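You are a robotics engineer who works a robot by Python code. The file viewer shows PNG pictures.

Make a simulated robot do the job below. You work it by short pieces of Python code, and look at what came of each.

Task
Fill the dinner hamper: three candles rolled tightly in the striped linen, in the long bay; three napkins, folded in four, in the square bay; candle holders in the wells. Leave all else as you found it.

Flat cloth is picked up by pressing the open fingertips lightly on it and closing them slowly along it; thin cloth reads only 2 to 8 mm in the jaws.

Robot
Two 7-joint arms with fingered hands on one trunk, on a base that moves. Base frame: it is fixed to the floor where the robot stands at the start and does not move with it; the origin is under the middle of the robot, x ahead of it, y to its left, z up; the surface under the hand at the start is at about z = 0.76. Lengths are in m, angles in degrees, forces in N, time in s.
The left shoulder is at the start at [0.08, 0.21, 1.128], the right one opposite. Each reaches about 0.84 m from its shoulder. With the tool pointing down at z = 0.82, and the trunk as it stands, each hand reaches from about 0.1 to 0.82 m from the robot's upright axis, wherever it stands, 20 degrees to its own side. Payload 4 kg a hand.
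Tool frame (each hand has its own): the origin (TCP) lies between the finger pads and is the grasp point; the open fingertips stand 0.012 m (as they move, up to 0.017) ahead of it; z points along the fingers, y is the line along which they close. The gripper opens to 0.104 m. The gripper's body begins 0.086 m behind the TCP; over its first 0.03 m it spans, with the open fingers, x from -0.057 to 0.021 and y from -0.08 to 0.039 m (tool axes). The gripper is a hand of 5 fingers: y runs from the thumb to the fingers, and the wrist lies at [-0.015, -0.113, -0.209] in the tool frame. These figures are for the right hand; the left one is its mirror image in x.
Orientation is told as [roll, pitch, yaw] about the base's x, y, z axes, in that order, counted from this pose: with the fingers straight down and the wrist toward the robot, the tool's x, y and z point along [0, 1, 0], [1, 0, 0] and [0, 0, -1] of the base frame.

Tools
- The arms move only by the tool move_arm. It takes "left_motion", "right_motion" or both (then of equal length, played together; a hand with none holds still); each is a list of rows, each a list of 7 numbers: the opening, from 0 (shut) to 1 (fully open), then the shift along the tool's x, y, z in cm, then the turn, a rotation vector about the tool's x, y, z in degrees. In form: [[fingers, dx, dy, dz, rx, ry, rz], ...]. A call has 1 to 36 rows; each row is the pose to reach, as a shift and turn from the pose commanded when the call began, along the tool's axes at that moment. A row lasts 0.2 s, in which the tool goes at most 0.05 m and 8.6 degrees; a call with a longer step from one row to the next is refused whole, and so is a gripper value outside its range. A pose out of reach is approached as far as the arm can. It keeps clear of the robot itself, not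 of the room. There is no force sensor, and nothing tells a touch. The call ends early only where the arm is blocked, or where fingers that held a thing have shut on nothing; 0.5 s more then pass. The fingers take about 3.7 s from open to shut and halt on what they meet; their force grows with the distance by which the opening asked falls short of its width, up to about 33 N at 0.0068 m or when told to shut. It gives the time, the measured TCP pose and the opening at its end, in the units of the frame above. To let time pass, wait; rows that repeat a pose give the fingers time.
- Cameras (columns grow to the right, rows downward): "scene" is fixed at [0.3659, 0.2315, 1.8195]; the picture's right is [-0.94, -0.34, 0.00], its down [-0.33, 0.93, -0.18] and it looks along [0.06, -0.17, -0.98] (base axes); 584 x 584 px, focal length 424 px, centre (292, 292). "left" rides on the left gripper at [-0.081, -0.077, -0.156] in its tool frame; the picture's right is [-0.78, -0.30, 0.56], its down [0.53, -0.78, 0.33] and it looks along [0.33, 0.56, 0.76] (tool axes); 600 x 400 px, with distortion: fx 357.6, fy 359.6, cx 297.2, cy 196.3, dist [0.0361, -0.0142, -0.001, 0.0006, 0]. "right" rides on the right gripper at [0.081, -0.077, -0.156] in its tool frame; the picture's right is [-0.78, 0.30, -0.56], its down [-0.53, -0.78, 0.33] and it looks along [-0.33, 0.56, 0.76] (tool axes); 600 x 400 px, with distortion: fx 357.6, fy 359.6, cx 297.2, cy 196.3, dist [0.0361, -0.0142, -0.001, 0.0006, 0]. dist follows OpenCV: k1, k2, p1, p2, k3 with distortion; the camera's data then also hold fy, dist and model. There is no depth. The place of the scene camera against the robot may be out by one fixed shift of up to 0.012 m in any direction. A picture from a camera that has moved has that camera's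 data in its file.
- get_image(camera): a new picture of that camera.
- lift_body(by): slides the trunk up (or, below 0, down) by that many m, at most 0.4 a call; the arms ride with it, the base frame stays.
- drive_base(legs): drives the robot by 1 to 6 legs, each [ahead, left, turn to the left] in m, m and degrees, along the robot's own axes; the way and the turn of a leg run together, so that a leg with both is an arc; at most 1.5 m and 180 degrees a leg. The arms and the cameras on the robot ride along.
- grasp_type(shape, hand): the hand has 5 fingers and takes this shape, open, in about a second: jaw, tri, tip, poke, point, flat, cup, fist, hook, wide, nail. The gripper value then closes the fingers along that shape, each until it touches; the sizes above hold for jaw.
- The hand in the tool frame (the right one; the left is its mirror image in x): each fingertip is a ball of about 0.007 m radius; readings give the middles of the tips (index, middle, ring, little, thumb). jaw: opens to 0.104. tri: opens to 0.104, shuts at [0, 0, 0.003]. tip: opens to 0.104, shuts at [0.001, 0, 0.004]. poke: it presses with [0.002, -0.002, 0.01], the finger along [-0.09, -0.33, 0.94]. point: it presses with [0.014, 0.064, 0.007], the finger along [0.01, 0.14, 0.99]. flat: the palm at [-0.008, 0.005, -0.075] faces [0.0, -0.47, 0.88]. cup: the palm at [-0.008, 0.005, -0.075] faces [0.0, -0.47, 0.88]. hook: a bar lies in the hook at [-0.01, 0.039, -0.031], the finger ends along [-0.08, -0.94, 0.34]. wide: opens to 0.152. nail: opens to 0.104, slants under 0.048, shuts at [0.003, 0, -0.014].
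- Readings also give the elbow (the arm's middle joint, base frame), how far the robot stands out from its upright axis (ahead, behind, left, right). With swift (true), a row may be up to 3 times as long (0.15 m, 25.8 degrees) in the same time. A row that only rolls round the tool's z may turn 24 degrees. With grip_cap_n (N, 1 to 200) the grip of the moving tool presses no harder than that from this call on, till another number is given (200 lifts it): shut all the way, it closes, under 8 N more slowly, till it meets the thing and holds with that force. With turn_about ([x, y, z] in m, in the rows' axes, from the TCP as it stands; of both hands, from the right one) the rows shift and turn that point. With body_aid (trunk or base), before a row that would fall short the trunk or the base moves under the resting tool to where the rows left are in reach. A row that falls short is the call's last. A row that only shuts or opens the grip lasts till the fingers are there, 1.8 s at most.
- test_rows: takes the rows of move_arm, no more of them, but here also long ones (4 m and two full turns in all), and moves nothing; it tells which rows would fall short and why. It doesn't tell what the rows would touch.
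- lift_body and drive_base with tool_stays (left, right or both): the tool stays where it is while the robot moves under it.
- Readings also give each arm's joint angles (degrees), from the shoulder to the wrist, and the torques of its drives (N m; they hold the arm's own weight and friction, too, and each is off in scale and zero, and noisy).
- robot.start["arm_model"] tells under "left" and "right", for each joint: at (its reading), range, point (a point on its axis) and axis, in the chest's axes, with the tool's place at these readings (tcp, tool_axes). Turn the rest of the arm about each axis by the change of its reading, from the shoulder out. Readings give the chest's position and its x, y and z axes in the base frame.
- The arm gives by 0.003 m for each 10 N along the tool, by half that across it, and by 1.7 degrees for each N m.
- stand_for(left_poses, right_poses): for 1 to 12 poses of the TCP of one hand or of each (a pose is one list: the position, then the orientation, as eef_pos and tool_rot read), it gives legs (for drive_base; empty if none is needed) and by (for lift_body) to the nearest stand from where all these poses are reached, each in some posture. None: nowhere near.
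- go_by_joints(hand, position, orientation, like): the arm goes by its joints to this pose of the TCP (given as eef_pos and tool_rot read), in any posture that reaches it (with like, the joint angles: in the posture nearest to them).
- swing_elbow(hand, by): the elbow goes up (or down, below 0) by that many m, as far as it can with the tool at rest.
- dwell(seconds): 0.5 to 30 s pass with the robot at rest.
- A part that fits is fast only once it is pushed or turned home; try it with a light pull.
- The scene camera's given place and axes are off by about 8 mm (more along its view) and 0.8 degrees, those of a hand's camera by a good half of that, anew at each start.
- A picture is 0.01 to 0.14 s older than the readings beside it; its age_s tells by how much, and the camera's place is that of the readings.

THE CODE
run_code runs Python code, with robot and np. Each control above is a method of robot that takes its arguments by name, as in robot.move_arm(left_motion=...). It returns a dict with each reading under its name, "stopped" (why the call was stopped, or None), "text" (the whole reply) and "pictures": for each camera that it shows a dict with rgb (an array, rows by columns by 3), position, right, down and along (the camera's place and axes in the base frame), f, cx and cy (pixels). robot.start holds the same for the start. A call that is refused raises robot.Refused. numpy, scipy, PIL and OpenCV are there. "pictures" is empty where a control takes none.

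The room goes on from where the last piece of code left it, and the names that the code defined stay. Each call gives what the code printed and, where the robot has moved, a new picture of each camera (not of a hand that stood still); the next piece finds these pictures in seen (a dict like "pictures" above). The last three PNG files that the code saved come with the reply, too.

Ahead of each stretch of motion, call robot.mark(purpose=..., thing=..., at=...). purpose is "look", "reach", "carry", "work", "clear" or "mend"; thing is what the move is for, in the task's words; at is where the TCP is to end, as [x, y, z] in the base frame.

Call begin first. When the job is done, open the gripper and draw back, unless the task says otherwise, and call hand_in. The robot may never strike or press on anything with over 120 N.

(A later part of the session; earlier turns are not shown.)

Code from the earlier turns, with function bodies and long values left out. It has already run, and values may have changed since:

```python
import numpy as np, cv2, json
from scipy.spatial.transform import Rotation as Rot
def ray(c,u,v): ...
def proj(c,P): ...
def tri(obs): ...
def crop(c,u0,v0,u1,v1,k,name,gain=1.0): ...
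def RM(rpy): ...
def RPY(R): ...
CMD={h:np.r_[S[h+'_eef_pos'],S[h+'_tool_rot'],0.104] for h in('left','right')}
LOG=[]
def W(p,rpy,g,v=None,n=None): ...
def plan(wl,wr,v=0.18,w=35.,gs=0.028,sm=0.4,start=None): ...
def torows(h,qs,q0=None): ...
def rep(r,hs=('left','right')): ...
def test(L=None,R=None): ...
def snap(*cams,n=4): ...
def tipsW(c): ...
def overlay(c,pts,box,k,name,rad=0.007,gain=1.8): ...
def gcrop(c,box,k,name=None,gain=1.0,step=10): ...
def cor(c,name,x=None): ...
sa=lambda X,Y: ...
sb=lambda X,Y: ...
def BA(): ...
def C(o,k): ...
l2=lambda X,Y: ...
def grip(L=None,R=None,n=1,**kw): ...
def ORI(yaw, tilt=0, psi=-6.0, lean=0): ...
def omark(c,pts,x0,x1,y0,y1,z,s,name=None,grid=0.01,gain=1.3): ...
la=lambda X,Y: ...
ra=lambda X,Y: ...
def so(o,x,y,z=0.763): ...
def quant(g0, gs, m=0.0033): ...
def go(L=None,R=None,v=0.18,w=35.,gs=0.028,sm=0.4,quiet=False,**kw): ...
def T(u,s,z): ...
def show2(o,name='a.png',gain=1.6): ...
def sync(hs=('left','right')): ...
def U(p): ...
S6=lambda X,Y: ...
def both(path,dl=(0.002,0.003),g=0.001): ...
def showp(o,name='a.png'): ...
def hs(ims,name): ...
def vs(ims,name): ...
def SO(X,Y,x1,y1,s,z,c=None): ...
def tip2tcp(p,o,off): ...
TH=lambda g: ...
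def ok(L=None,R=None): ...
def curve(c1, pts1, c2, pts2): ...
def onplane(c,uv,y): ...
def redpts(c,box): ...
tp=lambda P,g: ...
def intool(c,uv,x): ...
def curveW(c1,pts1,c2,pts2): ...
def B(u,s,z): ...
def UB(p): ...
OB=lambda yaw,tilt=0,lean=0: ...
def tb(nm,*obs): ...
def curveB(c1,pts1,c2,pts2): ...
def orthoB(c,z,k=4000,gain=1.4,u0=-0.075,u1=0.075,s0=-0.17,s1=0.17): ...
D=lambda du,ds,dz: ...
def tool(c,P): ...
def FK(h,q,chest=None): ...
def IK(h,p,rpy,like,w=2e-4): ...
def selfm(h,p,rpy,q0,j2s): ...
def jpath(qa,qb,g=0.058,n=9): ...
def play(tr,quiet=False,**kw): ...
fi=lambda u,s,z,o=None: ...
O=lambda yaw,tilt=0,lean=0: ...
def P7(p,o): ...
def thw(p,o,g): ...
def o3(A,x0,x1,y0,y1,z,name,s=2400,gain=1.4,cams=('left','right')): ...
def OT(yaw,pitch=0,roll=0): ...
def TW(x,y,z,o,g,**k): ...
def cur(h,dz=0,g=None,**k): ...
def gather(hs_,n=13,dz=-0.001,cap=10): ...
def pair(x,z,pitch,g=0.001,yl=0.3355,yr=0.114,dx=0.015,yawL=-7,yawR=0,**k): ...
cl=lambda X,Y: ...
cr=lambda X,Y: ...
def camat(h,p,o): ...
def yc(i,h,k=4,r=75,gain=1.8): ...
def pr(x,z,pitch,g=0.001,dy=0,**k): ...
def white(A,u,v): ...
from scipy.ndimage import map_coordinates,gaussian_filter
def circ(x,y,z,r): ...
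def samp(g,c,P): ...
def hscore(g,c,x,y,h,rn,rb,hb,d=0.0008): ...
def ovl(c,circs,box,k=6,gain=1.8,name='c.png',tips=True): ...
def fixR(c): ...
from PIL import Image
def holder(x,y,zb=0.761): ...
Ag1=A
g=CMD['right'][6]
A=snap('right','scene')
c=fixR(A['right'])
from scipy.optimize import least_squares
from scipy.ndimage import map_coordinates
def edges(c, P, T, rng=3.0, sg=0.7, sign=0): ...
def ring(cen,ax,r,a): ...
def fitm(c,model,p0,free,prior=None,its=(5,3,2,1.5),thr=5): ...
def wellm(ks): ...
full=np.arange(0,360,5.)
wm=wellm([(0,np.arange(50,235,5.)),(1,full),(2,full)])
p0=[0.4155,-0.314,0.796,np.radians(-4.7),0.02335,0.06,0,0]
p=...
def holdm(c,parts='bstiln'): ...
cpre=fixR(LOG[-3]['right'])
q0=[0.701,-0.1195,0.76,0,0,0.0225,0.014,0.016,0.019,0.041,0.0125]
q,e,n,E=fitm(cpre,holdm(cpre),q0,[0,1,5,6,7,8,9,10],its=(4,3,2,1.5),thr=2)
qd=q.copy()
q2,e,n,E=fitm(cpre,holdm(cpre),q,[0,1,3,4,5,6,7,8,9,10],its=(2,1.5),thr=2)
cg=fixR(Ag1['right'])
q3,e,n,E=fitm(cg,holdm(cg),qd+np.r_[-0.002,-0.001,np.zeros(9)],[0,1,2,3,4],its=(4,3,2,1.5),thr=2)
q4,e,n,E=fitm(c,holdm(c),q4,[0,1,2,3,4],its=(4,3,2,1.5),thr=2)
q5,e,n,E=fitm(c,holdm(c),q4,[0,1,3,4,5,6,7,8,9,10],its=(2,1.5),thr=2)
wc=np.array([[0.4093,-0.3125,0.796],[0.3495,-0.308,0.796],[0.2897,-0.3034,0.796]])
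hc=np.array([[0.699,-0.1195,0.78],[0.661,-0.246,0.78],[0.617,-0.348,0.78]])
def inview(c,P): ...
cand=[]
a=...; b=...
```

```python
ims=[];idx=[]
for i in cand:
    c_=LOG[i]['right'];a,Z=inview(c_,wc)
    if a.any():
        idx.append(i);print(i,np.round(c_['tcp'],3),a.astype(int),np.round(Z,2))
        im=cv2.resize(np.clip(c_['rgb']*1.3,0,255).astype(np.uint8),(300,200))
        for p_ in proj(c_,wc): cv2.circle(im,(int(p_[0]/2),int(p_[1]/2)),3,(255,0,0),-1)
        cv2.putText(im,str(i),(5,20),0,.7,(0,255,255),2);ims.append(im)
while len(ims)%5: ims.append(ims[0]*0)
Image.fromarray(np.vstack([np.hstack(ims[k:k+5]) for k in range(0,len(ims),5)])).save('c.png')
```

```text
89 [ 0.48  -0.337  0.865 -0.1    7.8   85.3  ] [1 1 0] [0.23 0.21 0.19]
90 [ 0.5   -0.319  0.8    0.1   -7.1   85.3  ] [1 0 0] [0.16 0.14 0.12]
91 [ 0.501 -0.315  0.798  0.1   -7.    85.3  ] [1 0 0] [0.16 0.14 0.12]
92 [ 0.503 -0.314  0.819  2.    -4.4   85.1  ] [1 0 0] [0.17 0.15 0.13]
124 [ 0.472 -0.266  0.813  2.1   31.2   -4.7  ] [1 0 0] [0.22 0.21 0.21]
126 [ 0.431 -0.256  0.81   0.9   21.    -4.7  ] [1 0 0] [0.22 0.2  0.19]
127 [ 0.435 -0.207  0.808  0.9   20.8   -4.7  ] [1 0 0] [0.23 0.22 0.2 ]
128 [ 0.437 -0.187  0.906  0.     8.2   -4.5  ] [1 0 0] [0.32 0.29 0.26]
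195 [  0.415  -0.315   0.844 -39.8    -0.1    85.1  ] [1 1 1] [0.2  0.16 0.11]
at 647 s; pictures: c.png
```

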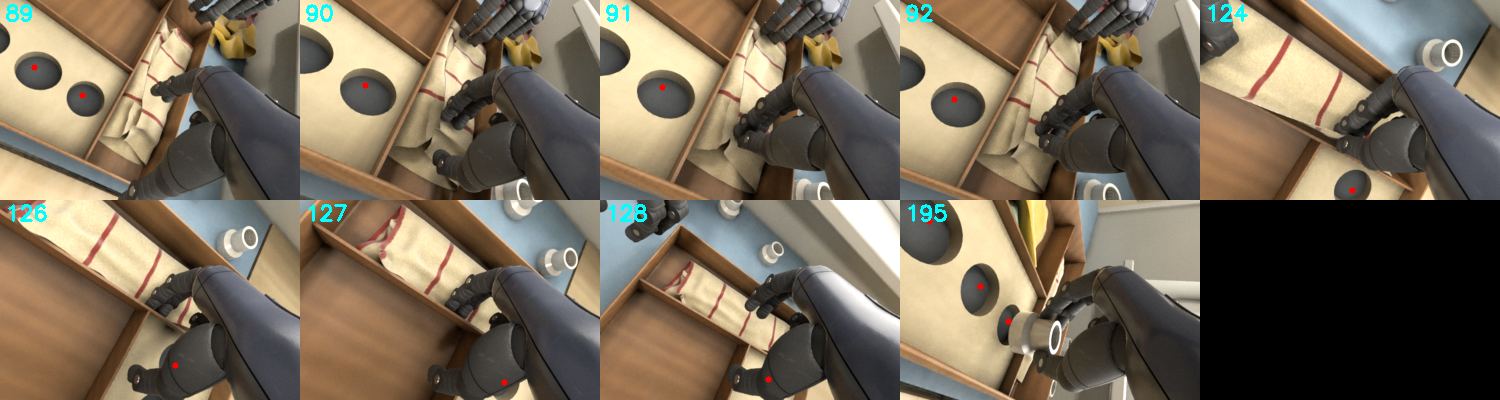

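```python
def camx(c,e):
    c=dict(c);R=np.array([c['right'],c['down'],c['along']],float).T
    c['position']=np.array(c['position'])+R@e[:3]
    R2=R@Rot.from_rotvec(e[3:6]).as_matrix();c['right'],c['down'],c['along']=R2.T
    return c
obs=[];vis=[]
def addw(i,ks,p0,grp,its=(12,8,5,3,2)):
    c_=fixR(LOG[i]['right']);m=wellm(ks)
    p,e,n,E=fitm(c_,m,p0,[0,1],its=its[:2],thr=8)
    p,e,n,E=fitm(c_,m,p,[0,1,4]+([3,5] if len(ks)>1 else []),its=its[2:],thr=8)
    P,T=m(p,p);E,nn,w=edges(c_,P,T,1.5);k=w>8
    print(i,np.round(p,4),round(e,2),n)
    obs.append(dict(i=i,kind='w',grp=grp,m=m,pr=p,E=E,n=nn,k=k))
    uv=proj(c_,P);u0,v0=np.clip(uv.min(0)-10,0,None).astype(int);u1,v1=np.minimum(uv.max(0)+10,[600,400]).astype(int)
    vis.append(cv2.resize(ovl(c_,[P],(u0,v0,u1,v1),k=4,gain=1.2,name=None,tips=False),(400,400)))
pw=[0.4135,-0.3145,0.796,np.radians(-4.5),0.0231,0.06,0,0]
addw(89,[(0,full),(1,full)],pw,0)
for i in(90,91,92): addw(i,[(0,full),(1,full)],obs[0]['pr'],0)
addw(124,[(0,full)],pw,1)
addw(195,[(0,np.arange(70,235,5.)),(1,full),(2,full)],[0.4093,-0.3125,0.796,-0.0756,0.0231,0.06,0,0],1,its=(3,2,2))
Image.fromarray(np.vstack([np.hstack(vis[:3]),np.hstack(vis[3:6])])).save('c.png')
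```

```text
89 [ 0.4124 -0.3106  0.796  -0.0816  0.0233  0.0609  0.      0.    ] 0.1 144
90 [ 0.4121 -0.3122  0.796  -0.0831  0.0234  0.0609  0.      0.    ] 0.1 105
91 [ 0.4122 -0.3121  0.796  -0.0831  0.0234  0.0609  0.      0.    ] 0.1 103
92 [ 0.4121 -0.3118  0.796  -0.0834  0.0234  0.0608  0.      0.    ] 0.11 101
124 [ 0.4144 -0.3085  0.796  -0.0785  0.0235  0.06    0.      0.    ] 0.09 48
195 [ 0.4094 -0.3124  0.796  -0.0756  0.0231  0.0601  0.      0.    ] 0.12 144
at 647 s; pictures: c.png
```

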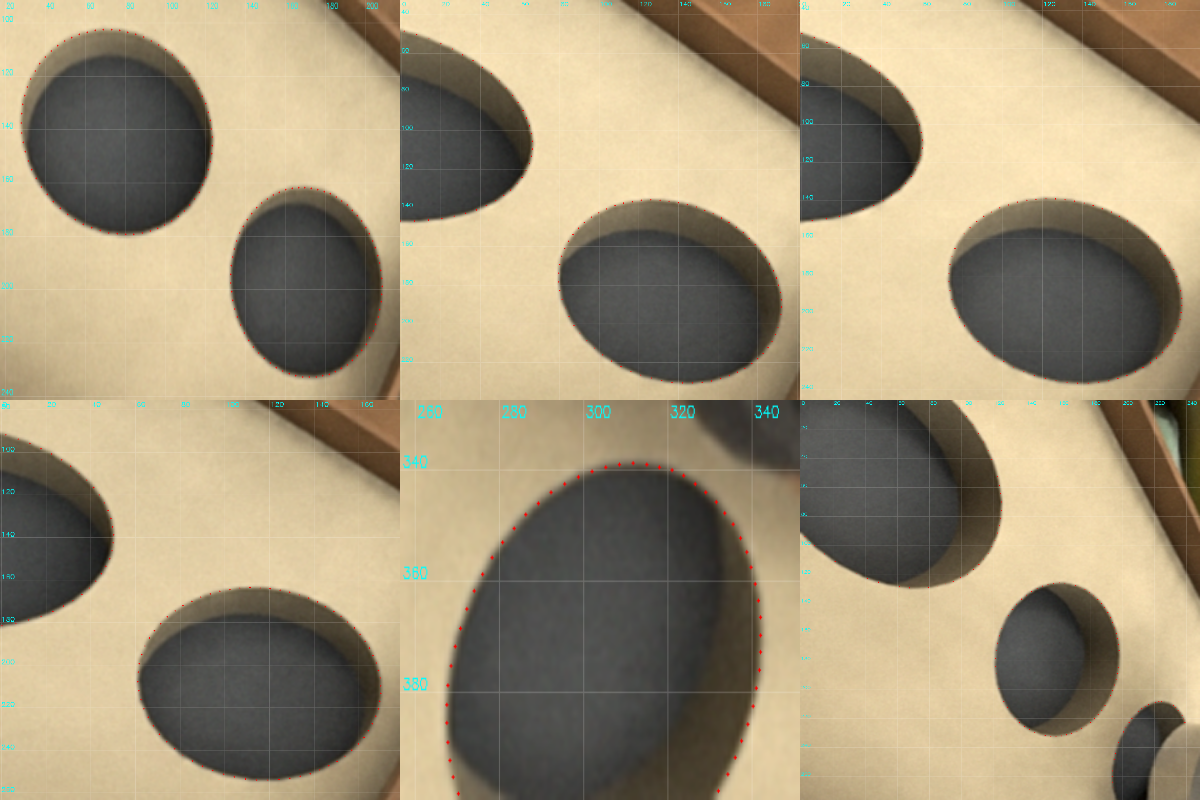

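```python
vis=[]
def addh(i,q0,grp,free=[0,1],parts='bsil',its=(8,6,4,2,1.5)):
    c_=fixR(LOG[i]['right']);m=holdm(c_,parts)
    # coarse search
    G=gaussian_filter(c_['rgb'].astype(float).mean(2),0.8);gy,gx=np.gradient(G);M=np.hypot(gx,gy)**0.5
    best=None
    for dx in np.arange(-0.008,0.0081,0.0005):
        for dy in np.arange(-0.008,0.0081,0.0005):
            q=np.array(q0);q[:2]+=[dx,dy];s=samp(M,c_,m(q,q)[0]).mean()
            if best is None or s>best[0]: best=(s,q)
    p,e,n,E=fitm(c_,m,best[1],free,its=(2,1.5),thr=2)
    p2,e2,n,E=fitm(c_,m,p,[0,1,2],its=(1.5,1.2),thr=2)
    P,T=m(p2,p2);E,nn,w=edges(c_,P,T,1.2);k=w>2
    print(i,np.round(p[:3],4),round(e,2),np.round(p2[:3],4),round(e2,2),n)
    obs.append(dict(i=i,kind='h',grp=grp,m=m,pr=p2,E=E,n=nn,k=k))
    uv=proj(c_,P);u0,v0=np.clip(uv.min(0)-10,0,None).astype(int);u1,v1=np.minimum(uv.max(0)+10,[600,400]).astype(int)
    vis.append(cv2.resize(ovl(c_,[P],(u0,v0,u1,v1),k=6,gain=1.2,name=None,tips=False),(400,400)))
obs=[o for o in obs if o['kind']=='w']
qd=np.array([0.6992,-0.1195,0.76,0,0,0.0227,0.0144,0.016,0.019,0.0413,0.0125])
addh(191,qd,0);addh(193,qd,0)
qq=qd.copy();qq[:2]=[0.617,-0.348]
for i in(124,126,127): addh(i,qq,1)
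qq[:2]=[0.661,-0.246]
addh(128,qq,2)
Image.fromarray(np.vstack([np.hstack(vis[:3]),np.hstack(vis[3:6])])).save('c.png')
```

```text
191 [ 0.7006 -0.1194  0.76  ] 0.19 [ 0.7009 -0.1193  0.7599] 0.18 161
193 [ 0.6991 -0.1195  0.76  ] 0.17 [ 0.6992 -0.1195  0.76  ] 0.19 155
124 [ 0.6196 -0.3452  0.76  ] 0.38 [ 0.6183 -0.3437  0.762 ] 0.11 135
126 [ 0.6218 -0.3462  0.76  ] 0.29 [ 0.6199 -0.3446  0.762 ] 0.11 154
127 [ 0.6214 -0.3485  0.76  ] 0.32 [ 0.6193 -0.346   0.7623] 0.1 149
128 [ 0.6658 -0.2423  0.76  ] 0.17 [ 0.6688 -0.2439  0.7569] 0.11 152
at 647 s; pictures: c.png
```

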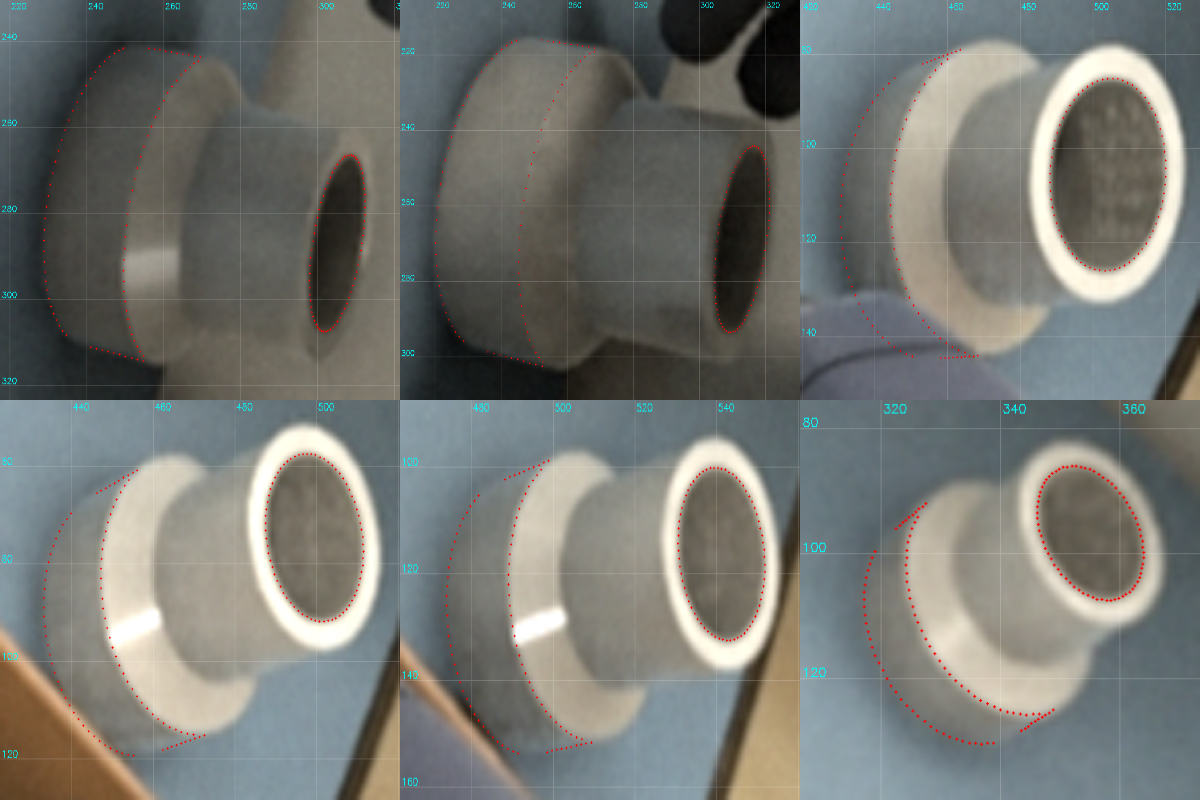

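```python
obs=[o for o in obs if o['i']!=195 or o['kind']=='w']
c195=fixR(LOG[195]['right']);m=holdm(c195,'bsil');P,T=m(q4,q4);E,nn,w=edges(c195,P,T,1.2)
obs.append(dict(i=195,kind='g',grp=0,m=m,pr=q4,E=E,n=nn,k=w>2))
ii=sorted({o['i'] for o in obs})
def unpack(x):
    d={};k=0
    for n_,l in[('e',6),('w0',2),('w1',2),('wz',1),('wyaw',2),('wr',1),('sp',1),('h0',2),('h1',2),('h2',2),('hz',1),('dim',4),('g',5),('pe',6*len(ii))]:
        d[n_]=x[k:k+l];k+=l
    return d
x0=np.r_[-0.0018,-0.0035,0,0,0,0,0.412,-0.312,0.412,-0.312,0.796,-0.08,-0.08,0.0234,0.0609,0.7,-0.1195,0.62,-0.346,0.666,-0.243,0.76,0.0227,0.0144,0.0413,0.0125,q4[:5],np.zeros(6*len(ii))]
def res(x):
    d=unpack(x);out=[];pe=d['pe'].reshape(-1,6)
    for o in obs:
        c_=camx(LOG[o['i']]['right'],d['e']+pe[ii.index(o['i'])])
        rb,hb,H,ri=d['dim']
        if o['kind']=='w': p=np.r_[d['w%d'%o['grp']],d['wz'],d['wyaw'][o['grp']],d['wr'],d['sp'],0,0]
        elif o['kind']=='h': p=np.r_[d['h%d'%o['grp']],d['hz'],0,0,rb,hb,0.016,0.019,H,ri]
        else: p=np.r_[d['g'],rb,hb,0.016,0.019,H,ri]
        r=((proj(c_,o['m'](p,o['pr'])[0])-o['E'])*o['n']).sum(1)[o['k']]
        r=np.sign(r)*np.sqrt(2*(np.sqrt(1+(r/0.2)**2)-1))
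        out.append(r/3)
    out+=[d['e'][:3]/0.003,d['e'][3:]/0.006,(pe[:,:3]/0.0006).ravel(),(pe[:,3:]/0.002).ravel(),(d['w0']-d['w1'])/0.001,(d['hz']-0.76)/0.002]
    # fingertips seen in the picture
    for i in(193,):
        c0=LOG[i]['right'];t=tipsW(c0)[[0,1,4]]
        out.append(((proj(camx(c0,d['e']),t)-proj(fixR(c0),t))/1.5).ravel())
    return np.concatenate(out)
s=least_squares(res,x0,x_scale=1e-3)
d=unpack(s.x);C=np.linalg.inv(s.jac.T@s.jac);sd=unpack(np.sqrt(np.diag(C)))
for k in d:
    if k!='pe': print(k,np.round(d[k],4),np.round(sd[k],4))
print(np.round(d['pe'].reshape(-1,6)*1000,1))
J=np.zeros((3,len(x0)));ix=unpack(np.arange(len(x0)))
J[0,ix['w1'][0]]=1;J[0,ix['g'][0]]=-1;J[1,ix['w1'][1]]=1;J[1,ix['g'][1]]=-1;J[2,ix['wz'][0]]=1;J[2,ix['g'][2]]=-1
print('offset',J@s.x*1000,np.sqrt(np.diag(J@C@J.T))*1000)
```

```text
e [-0.0005 -0.0037  0.0043 -0.0051 -0.0062 -0.0041] [0.0005 0.0006 0.0012 0.0023 0.0017 0.0021]
w0 [ 0.4143 -0.3106] [0.0007 0.0006]
w1 [ 0.4147 -0.3102] [0.0005 0.0005]
wz [0.7933] [0.0007]
wyaw [-0.0807 -0.0794] [0.003  0.0033]
wr [0.0233] [0.0001]
sp [0.0607] [0.0003]
h0 [ 0.6993 -0.1196] [0.001  0.0007]
h1 [ 0.6154 -0.3422] [0.001 0.001]
h2 [ 0.6614 -0.2413] [0.0017 0.0013]
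hz [0.7615] [0.0009]
dim [0.0222 0.014  0.0403 0.0122] [0.0001 0.0001 0.0002 0.0001]
g [ 0.4115 -0.317   0.8114 -0.0159  0.0144] [0.0011 0.0006 0.0008 0.0045 0.0037]
[[ 0.1  0.1 -0.3 -0.3  0.3  0.4]
 [-0.  -0.1  0.3 -0.3  0.  -0.4]
 [-0.1 -0.   0.2 -0.4 -0.3 -0.5]
 [ 0.1  0.   0.  -0.2  0.  -0.3]
 [ 0.3 -0.   0.6 -0.4 -0.1 -0.6]
 [-0.1  0.1  0.1 -0.6 -0.4  0.1]
 [-0.1 -0.1  0.2  0.  -0.6 -0.3]
 [ 0.2 -0.1 -0.4  1.   1.4  0.2]
 [-0.  -0.2 -0.2  0.2  0.2 -0.3]
 [ 0.3  0.2  0.1 -0.3  0.4  0.2]
 [-0.1 -0.3  0.   0.9 -0.5  0.6]]
offset [  3.1436   6.8203 -18.085 ] [0.8912 0.3295 0.5709]
at 647 s; pictures: none, as the robot has not moved
```

```python
EC=d['e'].copy();DIM=d['dim'].copy();WZ=float(d['wz'][0]);WR=float(d['wr'][0]);SP=float(d['sp'][0]);DJ={k:v.copy() for k,v in d.items()}
def aim(c,hq,target):
    # command that puts the holder's bottom centre at target, upright
    ax=np.array([hq[3],hq[4],1.]);ax/=np.linalg.norm(ax)
    Rc=Rot.from_rotvec(np.cross(ax,[0,0,1.])).as_matrix()
    t=c['tcp'][:3];new=np.array(target)+Rc@(t-hq[:3])
    return CMD['right'][:3]+new-t, RPY(Rc@RM(CMD['right'][3:6]))
pos,ori=aim(LOG[195]['right'],d['g'],[d['w1'][0],d['w1'][1],WZ+0.003])
print(pos,ori)
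r=go(R=[W(pos,ori,g,v=0.04)])
A=snap('right')
def relfit(A,ks,k0,hq0,wp0=None,show=True):
    c=camx(A['right'],EC)
    wm=wellm(ks);wp=np.array([0.4147,-0.3102,WZ,-0.08,WR,SP,0,0]) if wp0 is None else wp0.copy()
    wp,e1,n1,_=fitm(c,wm,wp,[0,1,2,3],its=(6,4,2,1.5),thr=8)
    hm=holdm(c,'bsil');hq=np.r_[hq0[:5],DIM[0],DIM[1],0.016,0.019,DIM[2],DIM[3]]
    hq,e2,n2,_=fitm(c,hm,hq,[0,1,2,3,4],its=(3,2,1.5,1.2),thr=2)
    wcn=wp[:3]-k0*SP*np.array([np.cos(wp[3]),np.sin(wp[3]),0])
    print('well',np.round(wcn,4),round(e1,2),n1,'holder',np.round(hq[:5],4),round(e2,2),n2,'in hand',np.round(hq[:3]-c['tcp'][:3],4))
    print('well-holder mm',np.round((wcn-hq[:3])*1000,1))
    if show: ovl(c,[wm(wp,wp)[0],hm(hq,hq)[0]],(110,110,350,340),k=5,gain=1.2,tips=False)
    return wcn,hq,wp
hq0=np.r_[d['w1'],WZ+0.003,0,0]
wcn,hq,wp=relfit(A,[(0,np.arange(130,200,5.)),(1,full),(2,full)],0,hq0)
```

```text
[ 0.4187 -0.3066  0.8299] [-39.0237  -0.7415  84.9937]
right pos [ 0.4187 -0.3081  0.8293] rot [-38.8, -0.9, 85.1] gap 0.0252 err mm [ 0.  -1.5 -0.6] 
   J [97.1, 52.6, -66.5, 76.4, 98.4, -86.7, -127.9] T [-0.15, 8.26, 4.57, 3.66, 0.81, 0.16, 0.04]
t 648.3 stopped None
well [ 0.415  -0.3107  0.7938] 0.1 125 holder [ 0.4153 -0.3102  0.7971  0.0017  0.0023] 0.11 161 in hand [-0.0034 -0.0021 -0.0322]
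well-holder mm [-0.3 -0.5 -3.3]
at 648 s; pictures: scene, right, c.png
```

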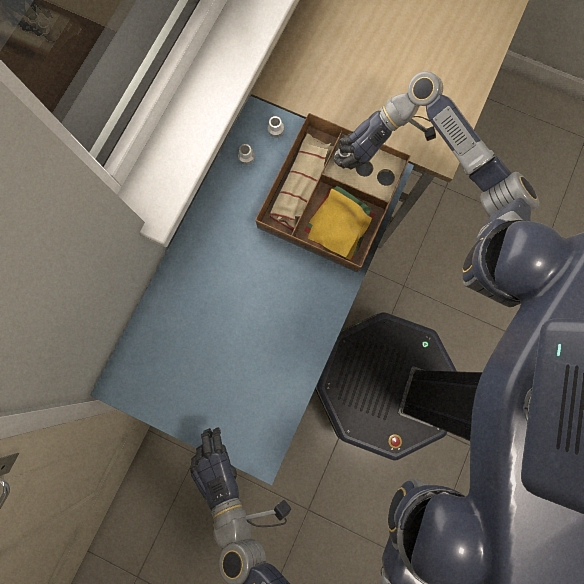

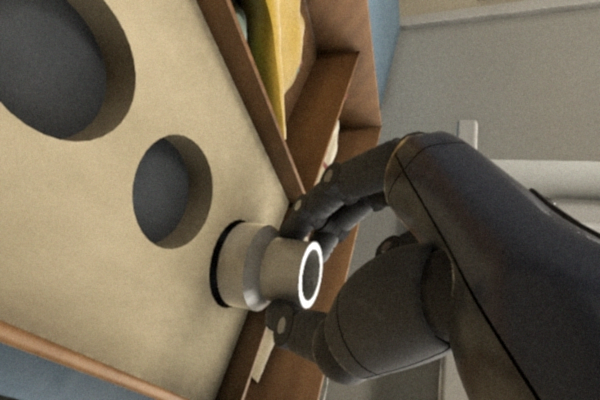

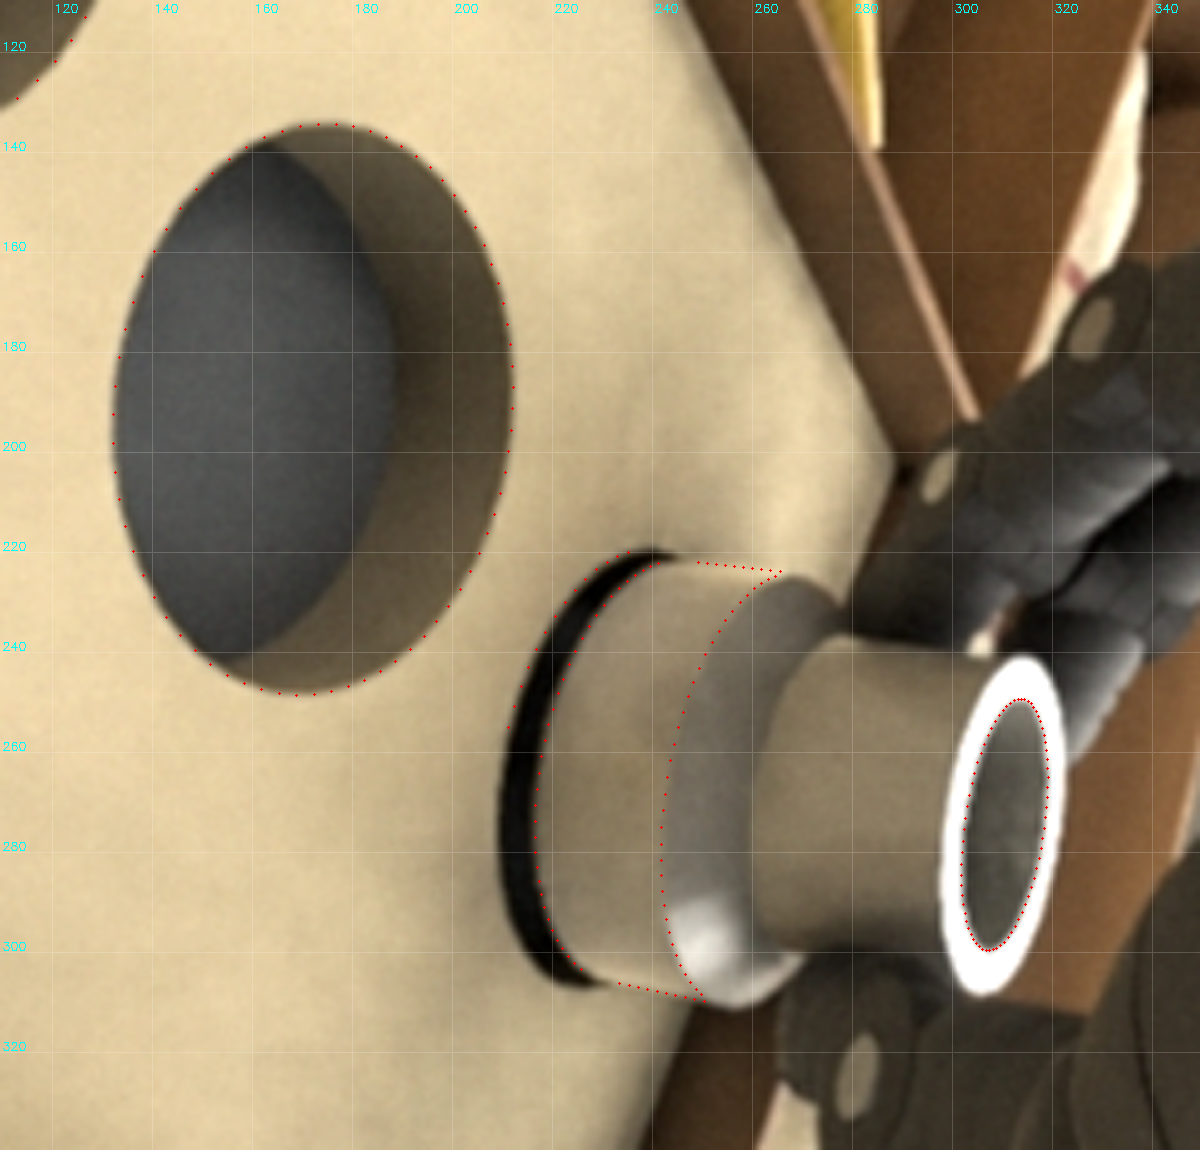

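```python
c=camx(A['right'],EC)
pf=wp.copy();pf[2]-=0.013
pf,e,n,_=fitm(c,wellm([(1,np.arange(-50,50,4.)),(2,np.arange(-50,50,4.))]),pf,[2],its=(5,3,2),thr=2);DEP=wp[2]-pf[2];print('depth',DEP,e,n)
pos=CMD['right'][:3]+[-0.0003,-0.0004,-0.008]
r=go(R=[W(pos,CMD['right'][3:6],g,v=0.03)])
A=snap('right')
c=camx(A['right'],EC)
hm=holdm(c,'si');h2,e2,n2,_=fitm(c,hm,hq+np.r_[0,0,-0.008,np.zeros(8)],[0,1,2],its=(3,2,1.5,1.2),thr=2);print(np.round(h2[:5],4),e2,np.round(h2[:3]-c['tcp'][:3],4))
ovl(c,[hm(h2,h2)[0]],(170,170,350,340),k=5,gain=1.2,tips=False);
```

```text
depth 0.013850954976217467 0.19338755390165266 45
right pos [ 0.4179 -0.3086  0.8208] rot [-38.8, -0.8, 85.1] gap 0.0252 err mm [-0.5 -1.6 -1.1] 
   J [97.2, 51.8, -66.8, 75.7, 97.8, -86.5, -129.0] T [-0.57, 7.93, 4.35, 3.35, 0.9, 0.26, -0.07]
t 649.3 stopped None
[ 0.4153 -0.3105  0.7884  0.0017  0.0023] 0.1236804202899591 [-0.0026 -0.0019 -0.0324]
at 649 s; pictures: scene, right, c.png
```

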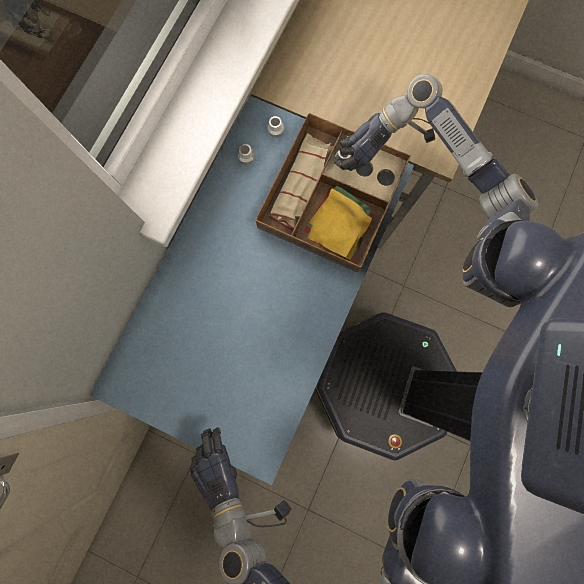

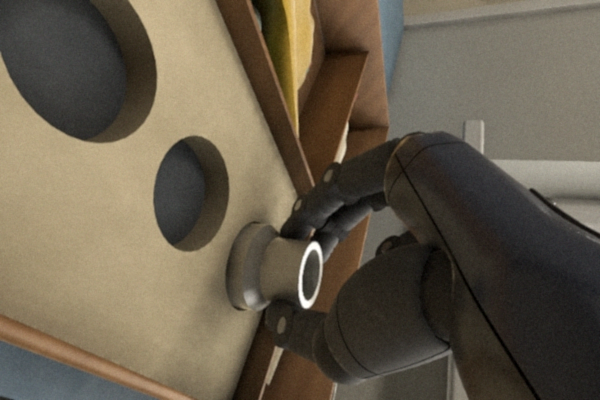

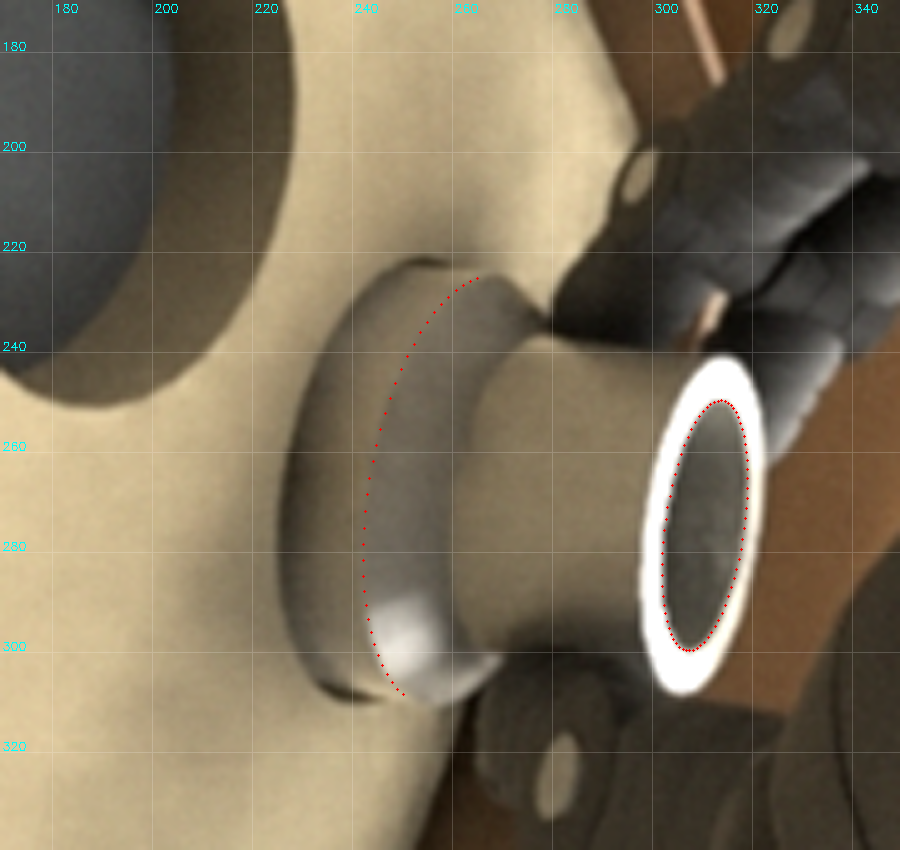

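```python
o2=OT(85,0,-25);o3_=OT(85,0,-12)
oc=CMD['right'][3:6].copy();p1=CMD['right'][:3]+[0,0,-0.0085]
H2=np.array([0.6614,-0.2413]);H3=np.array([0.6154,-0.3422])
def pre(H,o,b): return np.r_[H[0],H[1]+0.003,0.7945]-b*RM(o)[:,2]
t=[W(p1,oc,g),W(p1+[0,0,0.045],oc,0.05),W((0.56,-0.26,0.868),o2,0.056),W(pre(H2,o2,0.03),o2,0.056),W(pre(H2,o2,0),o2,0.056),W((0.63,-0.245,0.85),o2,0.056),W((0.57,-0.26,0.875),o2,0.056),W((0.357,-0.302,0.875),o2,0.056),W((0.357,-0.302,0.813),o2,0.056)]
print(ok(R=t))
t+=[W((0.357,-0.302,0.87),o2,0.056),W((0.58,-0.335,0.87),o3_,0.056),W(pre(H3,o3_,0),o3_,0.056),W((0.605,-0.34,0.875),o3_,0.056),W((0.296,-0.297,0.875),o3_,0.056),W((0.296,-0.297,0.813),o3_,0.056)]
print(ok(R=t))
r=go(R=[W(p1,oc,g,v=0.03)])
A=snap('right');c=camx(A['right'],EC)
hm=holdm(c,'i');h2,e2,n2,_=fitm(c,hm,h2+np.r_[0,0,-0.008,np.zeros(8)],[0,1,2],its=(3,2,1.5,1.2),thr=2);print(np.round(h2[:5],4),e2,np.round(h2[:3]-c['tcp'][:3],4))
ovl(c,[hm(h2,h2)[0]],(170,170,350,340),k=5,gain=1.2,tips=False);
```

```text
OK
right hand would fall short: row 11, 12, 13 (row 11: joint 4 at its end (1 is at the shoulder); short by 0.018 m and 1.0 degrees; another posture of the arm reaches the l
right pos [ 0.4182 -0.3084  0.8142] rot [-38.9, -0.9, 85.1] gap 0.0255 err mm [-0.2 -1.4  0.8] 
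   J [97.1, 51.1, -66.9, 74.9, 97.4, -86.2, -130.1] T [-0.19, 7.63, 3.86, 2.27, 0.34, 0.03, 0.02]
t 650.4 stopped None
[ 0.3906 -0.3189  0.7903  0.0017  0.0023] 0.2541907092833572 [-0.0276 -0.0105 -0.0239]
at 650 s; pictures: scene, right, c.png
```

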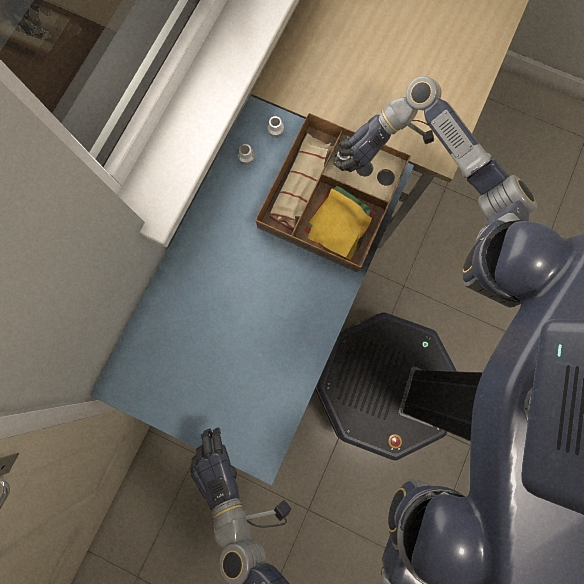

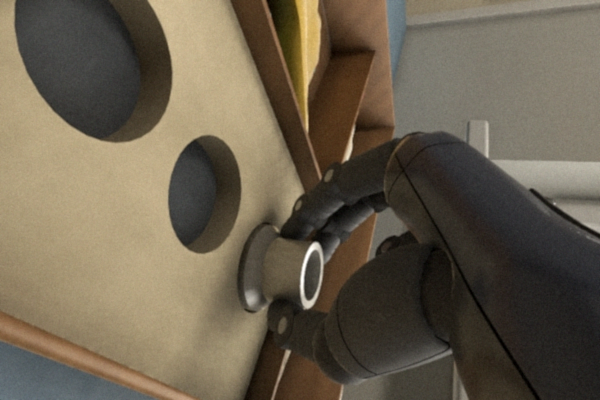

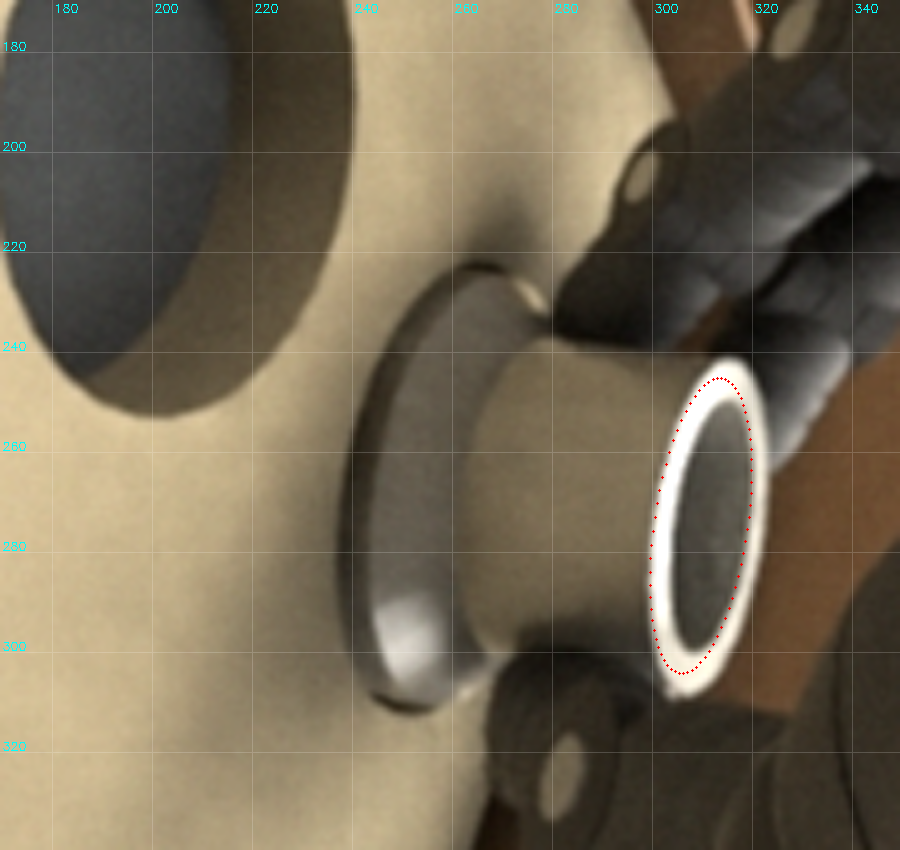

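```python
robot.mark(purpose='clear',thing='candle holder',at=list(p1+[0,0,0.045]))
r=go(R=[W(p1+[0,0,0.0015],oc,0.044),W(p1+[-0.004,0,0.04],oc,0.056,v=0.10)],sm=0.2)
pp=pre(H2,o2,0.032)
robot.mark(purpose='reach',thing='candle holder',at=list(pre(H2,o2,0)))
r=go(R=[W((0.45,-0.295,0.872),oc,0.056),W((0.60,-0.245,0.868),o2,0.056),W(pp,o2,0.056,v=0.1)])
A=snap('right','scene');c=camx(A['right'],EC)
def findh(c,xy,zb=0.7615,show=True,parts='bsil'):
    m=holdm(c,parts);q0=np.r_[xy,zb,0,0,DIM[0],DIM[1],0.016,0.019,DIM[2],DIM[3]]
    G=gaussian_filter(c['rgb'].astype(float).mean(2),0.8);gy,gx=np.gradient(G);M=np.hypot(gx,gy)**0.5
    best=None
    for dx in np.arange(-0.008,0.0081,0.0005):
        for dy in np.arange(-0.008,0.0081,0.0005):
            q=q0.copy();q[:2]+=[dx,dy];s=samp(M,c,m(q,q)[0]).mean()
            if best is None or s>best[0]: best=(s,q)
    p,e,n,E=fitm(c,m,best[1],[0,1],its=(2,1.5),thr=2)
    p2,e2,n,E=fitm(c,m,p,[0,1,2],its=(1.5,1.2),thr=2)
    print(np.round(p[:3],4),round(e,2),np.round(p2[:3],4),round(e2,2),n)
    if show: ovl(c,[m(p,p)[0]],(180,160,380,400),k=4,gain=1.5)
    return p
q=findh(c,H2)
```

```text
right pos [ 0.4147 -0.3086  0.853 ] rot [-38.8, -0.8, 85.1] gap 0.0541 err mm [ 0.3 -1.6 -0.4] 
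   J [97.7, 54.8, -65.5, 78.5, 100.1, -88.0, -125.1] T [-1.07, 8.72, 4.65, 2.33, 0.78, 0.18, 0.07]
t 652.7 stopped None
right pos [ 0.648  -0.2389  0.8228] rot [-25.0, 0.2, 85.1] gap 0.0541 err mm [ 0.1 -1.8 -0.7] 
   J [42.6, 73.8, -61.0, 22.8, 100.9, -78.8, -122.7] T [-0.02, 12.95, 2.85, 2.86, 0.61, 0.1, 0.09]
t 655.3 stopped None
[ 0.6603 -0.2426  0.7615] 0.2 [ 0.6609 -0.2424  0.7609] 0.19 163
at 655 s; pictures: scene, right, c.png
```

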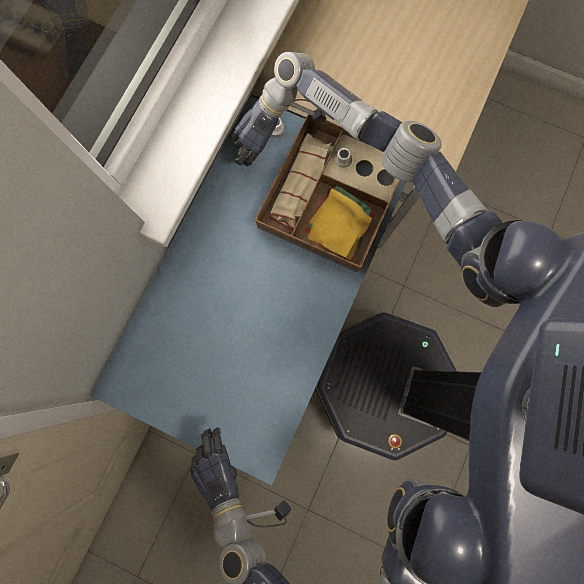

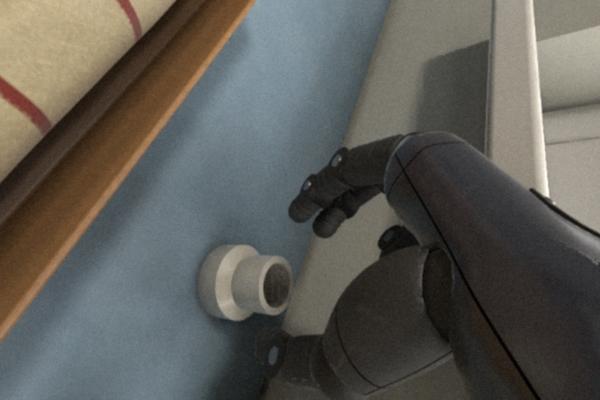

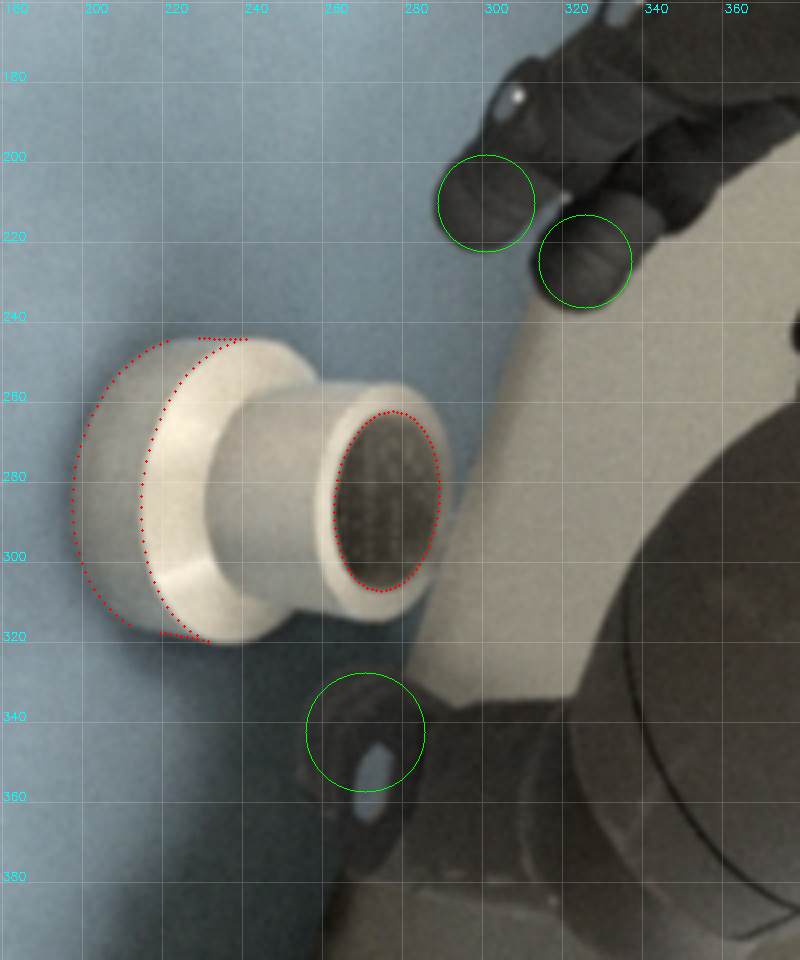

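```python
pg=np.array([0.6608,-0.2388,0.7945])
t=[W(pg,o2,0.05,v=0.07)]
print(ok(R=t))
r=go(R=t,sm=0.3)
r=grip(R=0.02,grip_cap_n=12)
A=snap('right');c=camx(A['right'],EC);Ag2=A
print(np.round(tipsW(c),4))
hm=holdm(c,'bsil');hq,e,n,_=fitm(c,hm,q,[0,1,2,3,4],its=(4,3,2,1.5),thr=2);print(np.round(hq[:5],4),e,np.round(hq[:3]-c['tcp'][:3],4))
ovl(c,[hm(hq,hq)[0]],(200,180,360,360),k=5,gain=1.5);
```

```text
OK
right pos [ 0.6615 -0.2395  0.7941] rot [-25.0, 0.2, 85.1] gap 0.0499 err mm [ 0.7 -0.7 -0.4] 
   J [34.0, 75.7, -58.5, 5.0, 102.1, -78.4, -132.8] T [-0.42, 13.03, 1.22, 2.95, 0.66, -0.04, 0.04]
t 657.3 stopped None
right pos [ 0.6609 -0.24    0.7941] rot [-25.0, 0.1, 85.1] gap 0.0276 err mm [ 0.1 -1.2 -0.4] 
   J [34.2, 75.7, -58.5, 5.3, 102.0, -78.4, -132.6] T [-0.36, 13.42, 1.51, 2.9, 0.72, -0.1, 0.0]
t 658.6 stopped None
right tips [[0.0084, 0.0202, 0.0041], [-0.0088, 0.0202, 0.003], [-0.0237, -0.0078, -0.061], [-0.0354, -0.0078, -0.0673], [0.0, -0.0206, 0.0031]]
[[ 0.6568 -0.2194  0.7868]
 [ 0.6718 -0.2207  0.7951]
 [ 0.656  -0.2473  0.8594]
 [ 0.6639 -0.248   0.8701]
 [ 0.6604 -0.2606  0.7913]]
[ 0.6606 -0.2406  0.761  -0.0064 -0.    ] 0.10983112832263672 [-0.0003 -0.0006 -0.0331]
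at 659 s; pictures: scene, right, c.png
```

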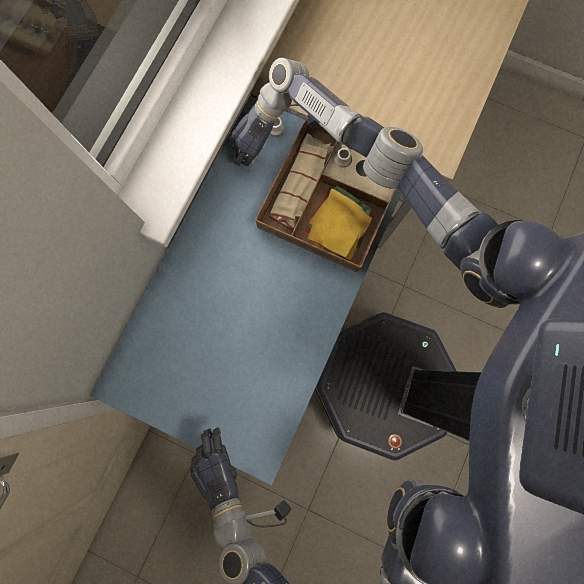

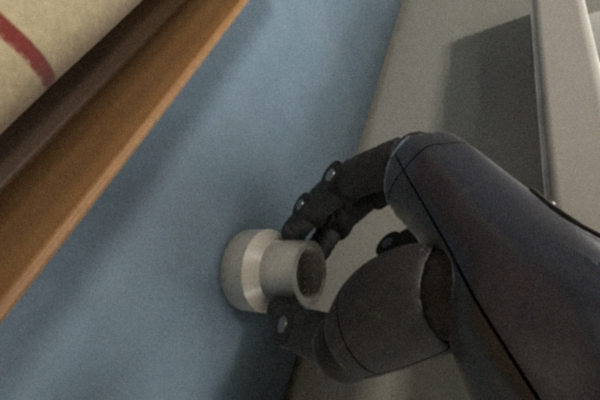

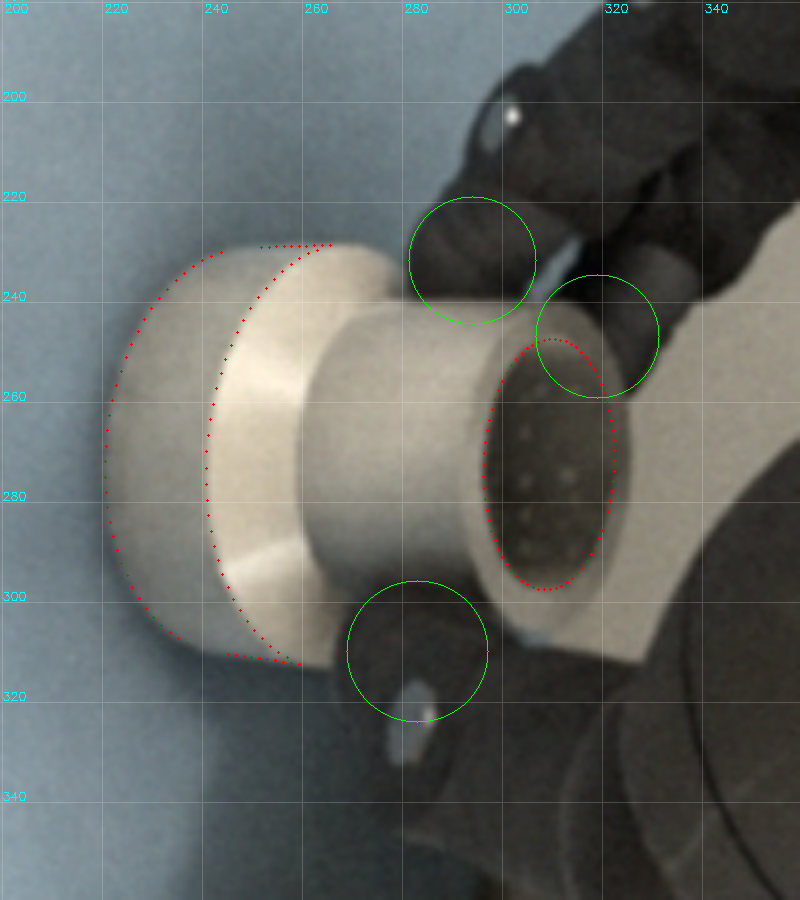

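```python
g=CMD['right'][6]
w2=wp[:3]-SP*np.array([np.cos(wp[3]),np.sin(wp[3]),0]);print(w2)
ph=np.r_[w2[0]+0.0003,w2[1]+0.0006+0.0016,w2[2]+0.0331+0.006+0.0008]
t=[W((0.655,-0.239,0.815),o2,g,v=0.07),W((0.615,-0.245,0.878),o2,g,v=0.14),W((0.365,-0.302,0.878),o2,g),W(ph+[0,0,0.012],o2,g,v=0.10),W(ph,o2,g,v=0.04)]
print(ok(R=t))
robot.mark(purpose='carry',thing='candle holder',at=[ph[0],ph[1],0.815])
r=go(R=t,v=0.17)
A=snap('right','scene');c=camx(A['right'],EC)
hq0=np.r_[c['tcp'][:3]+[-0.0003,-0.0006,-0.0331],-0.006,0]
wcn,hq,wp2=relfit(A,[(1,np.arange(130,215,4.)),(2,full)],1,hq0,wp)
```

```text
[ 0.3545 -0.3058  0.7938]
OK
right pos [ 0.3545 -0.3045  0.8334] rot [-25.0, 0.0, 85.0] gap 0.0255 err mm [-0.3 -0.9 -0.3] 
   J [102.2, 57.0, -69.9, 81.6, 97.4, -95.8, -116.9] T [-0.61, 8.17, 4.77, 2.55, 0.77, 0.19, 0.03]
t 662.5 stopped None
well [ 0.3555 -0.3057  0.7937] 0.11 89 holder [ 0.3537 -0.3061  0.8001  0.0033  0.0198] 0.11 162 in hand [-0.0008 -0.0016 -0.0333]
well-holder mm [ 1.8  0.3 -6.4]
at 663 s; pictures: scene, right, c.png
```

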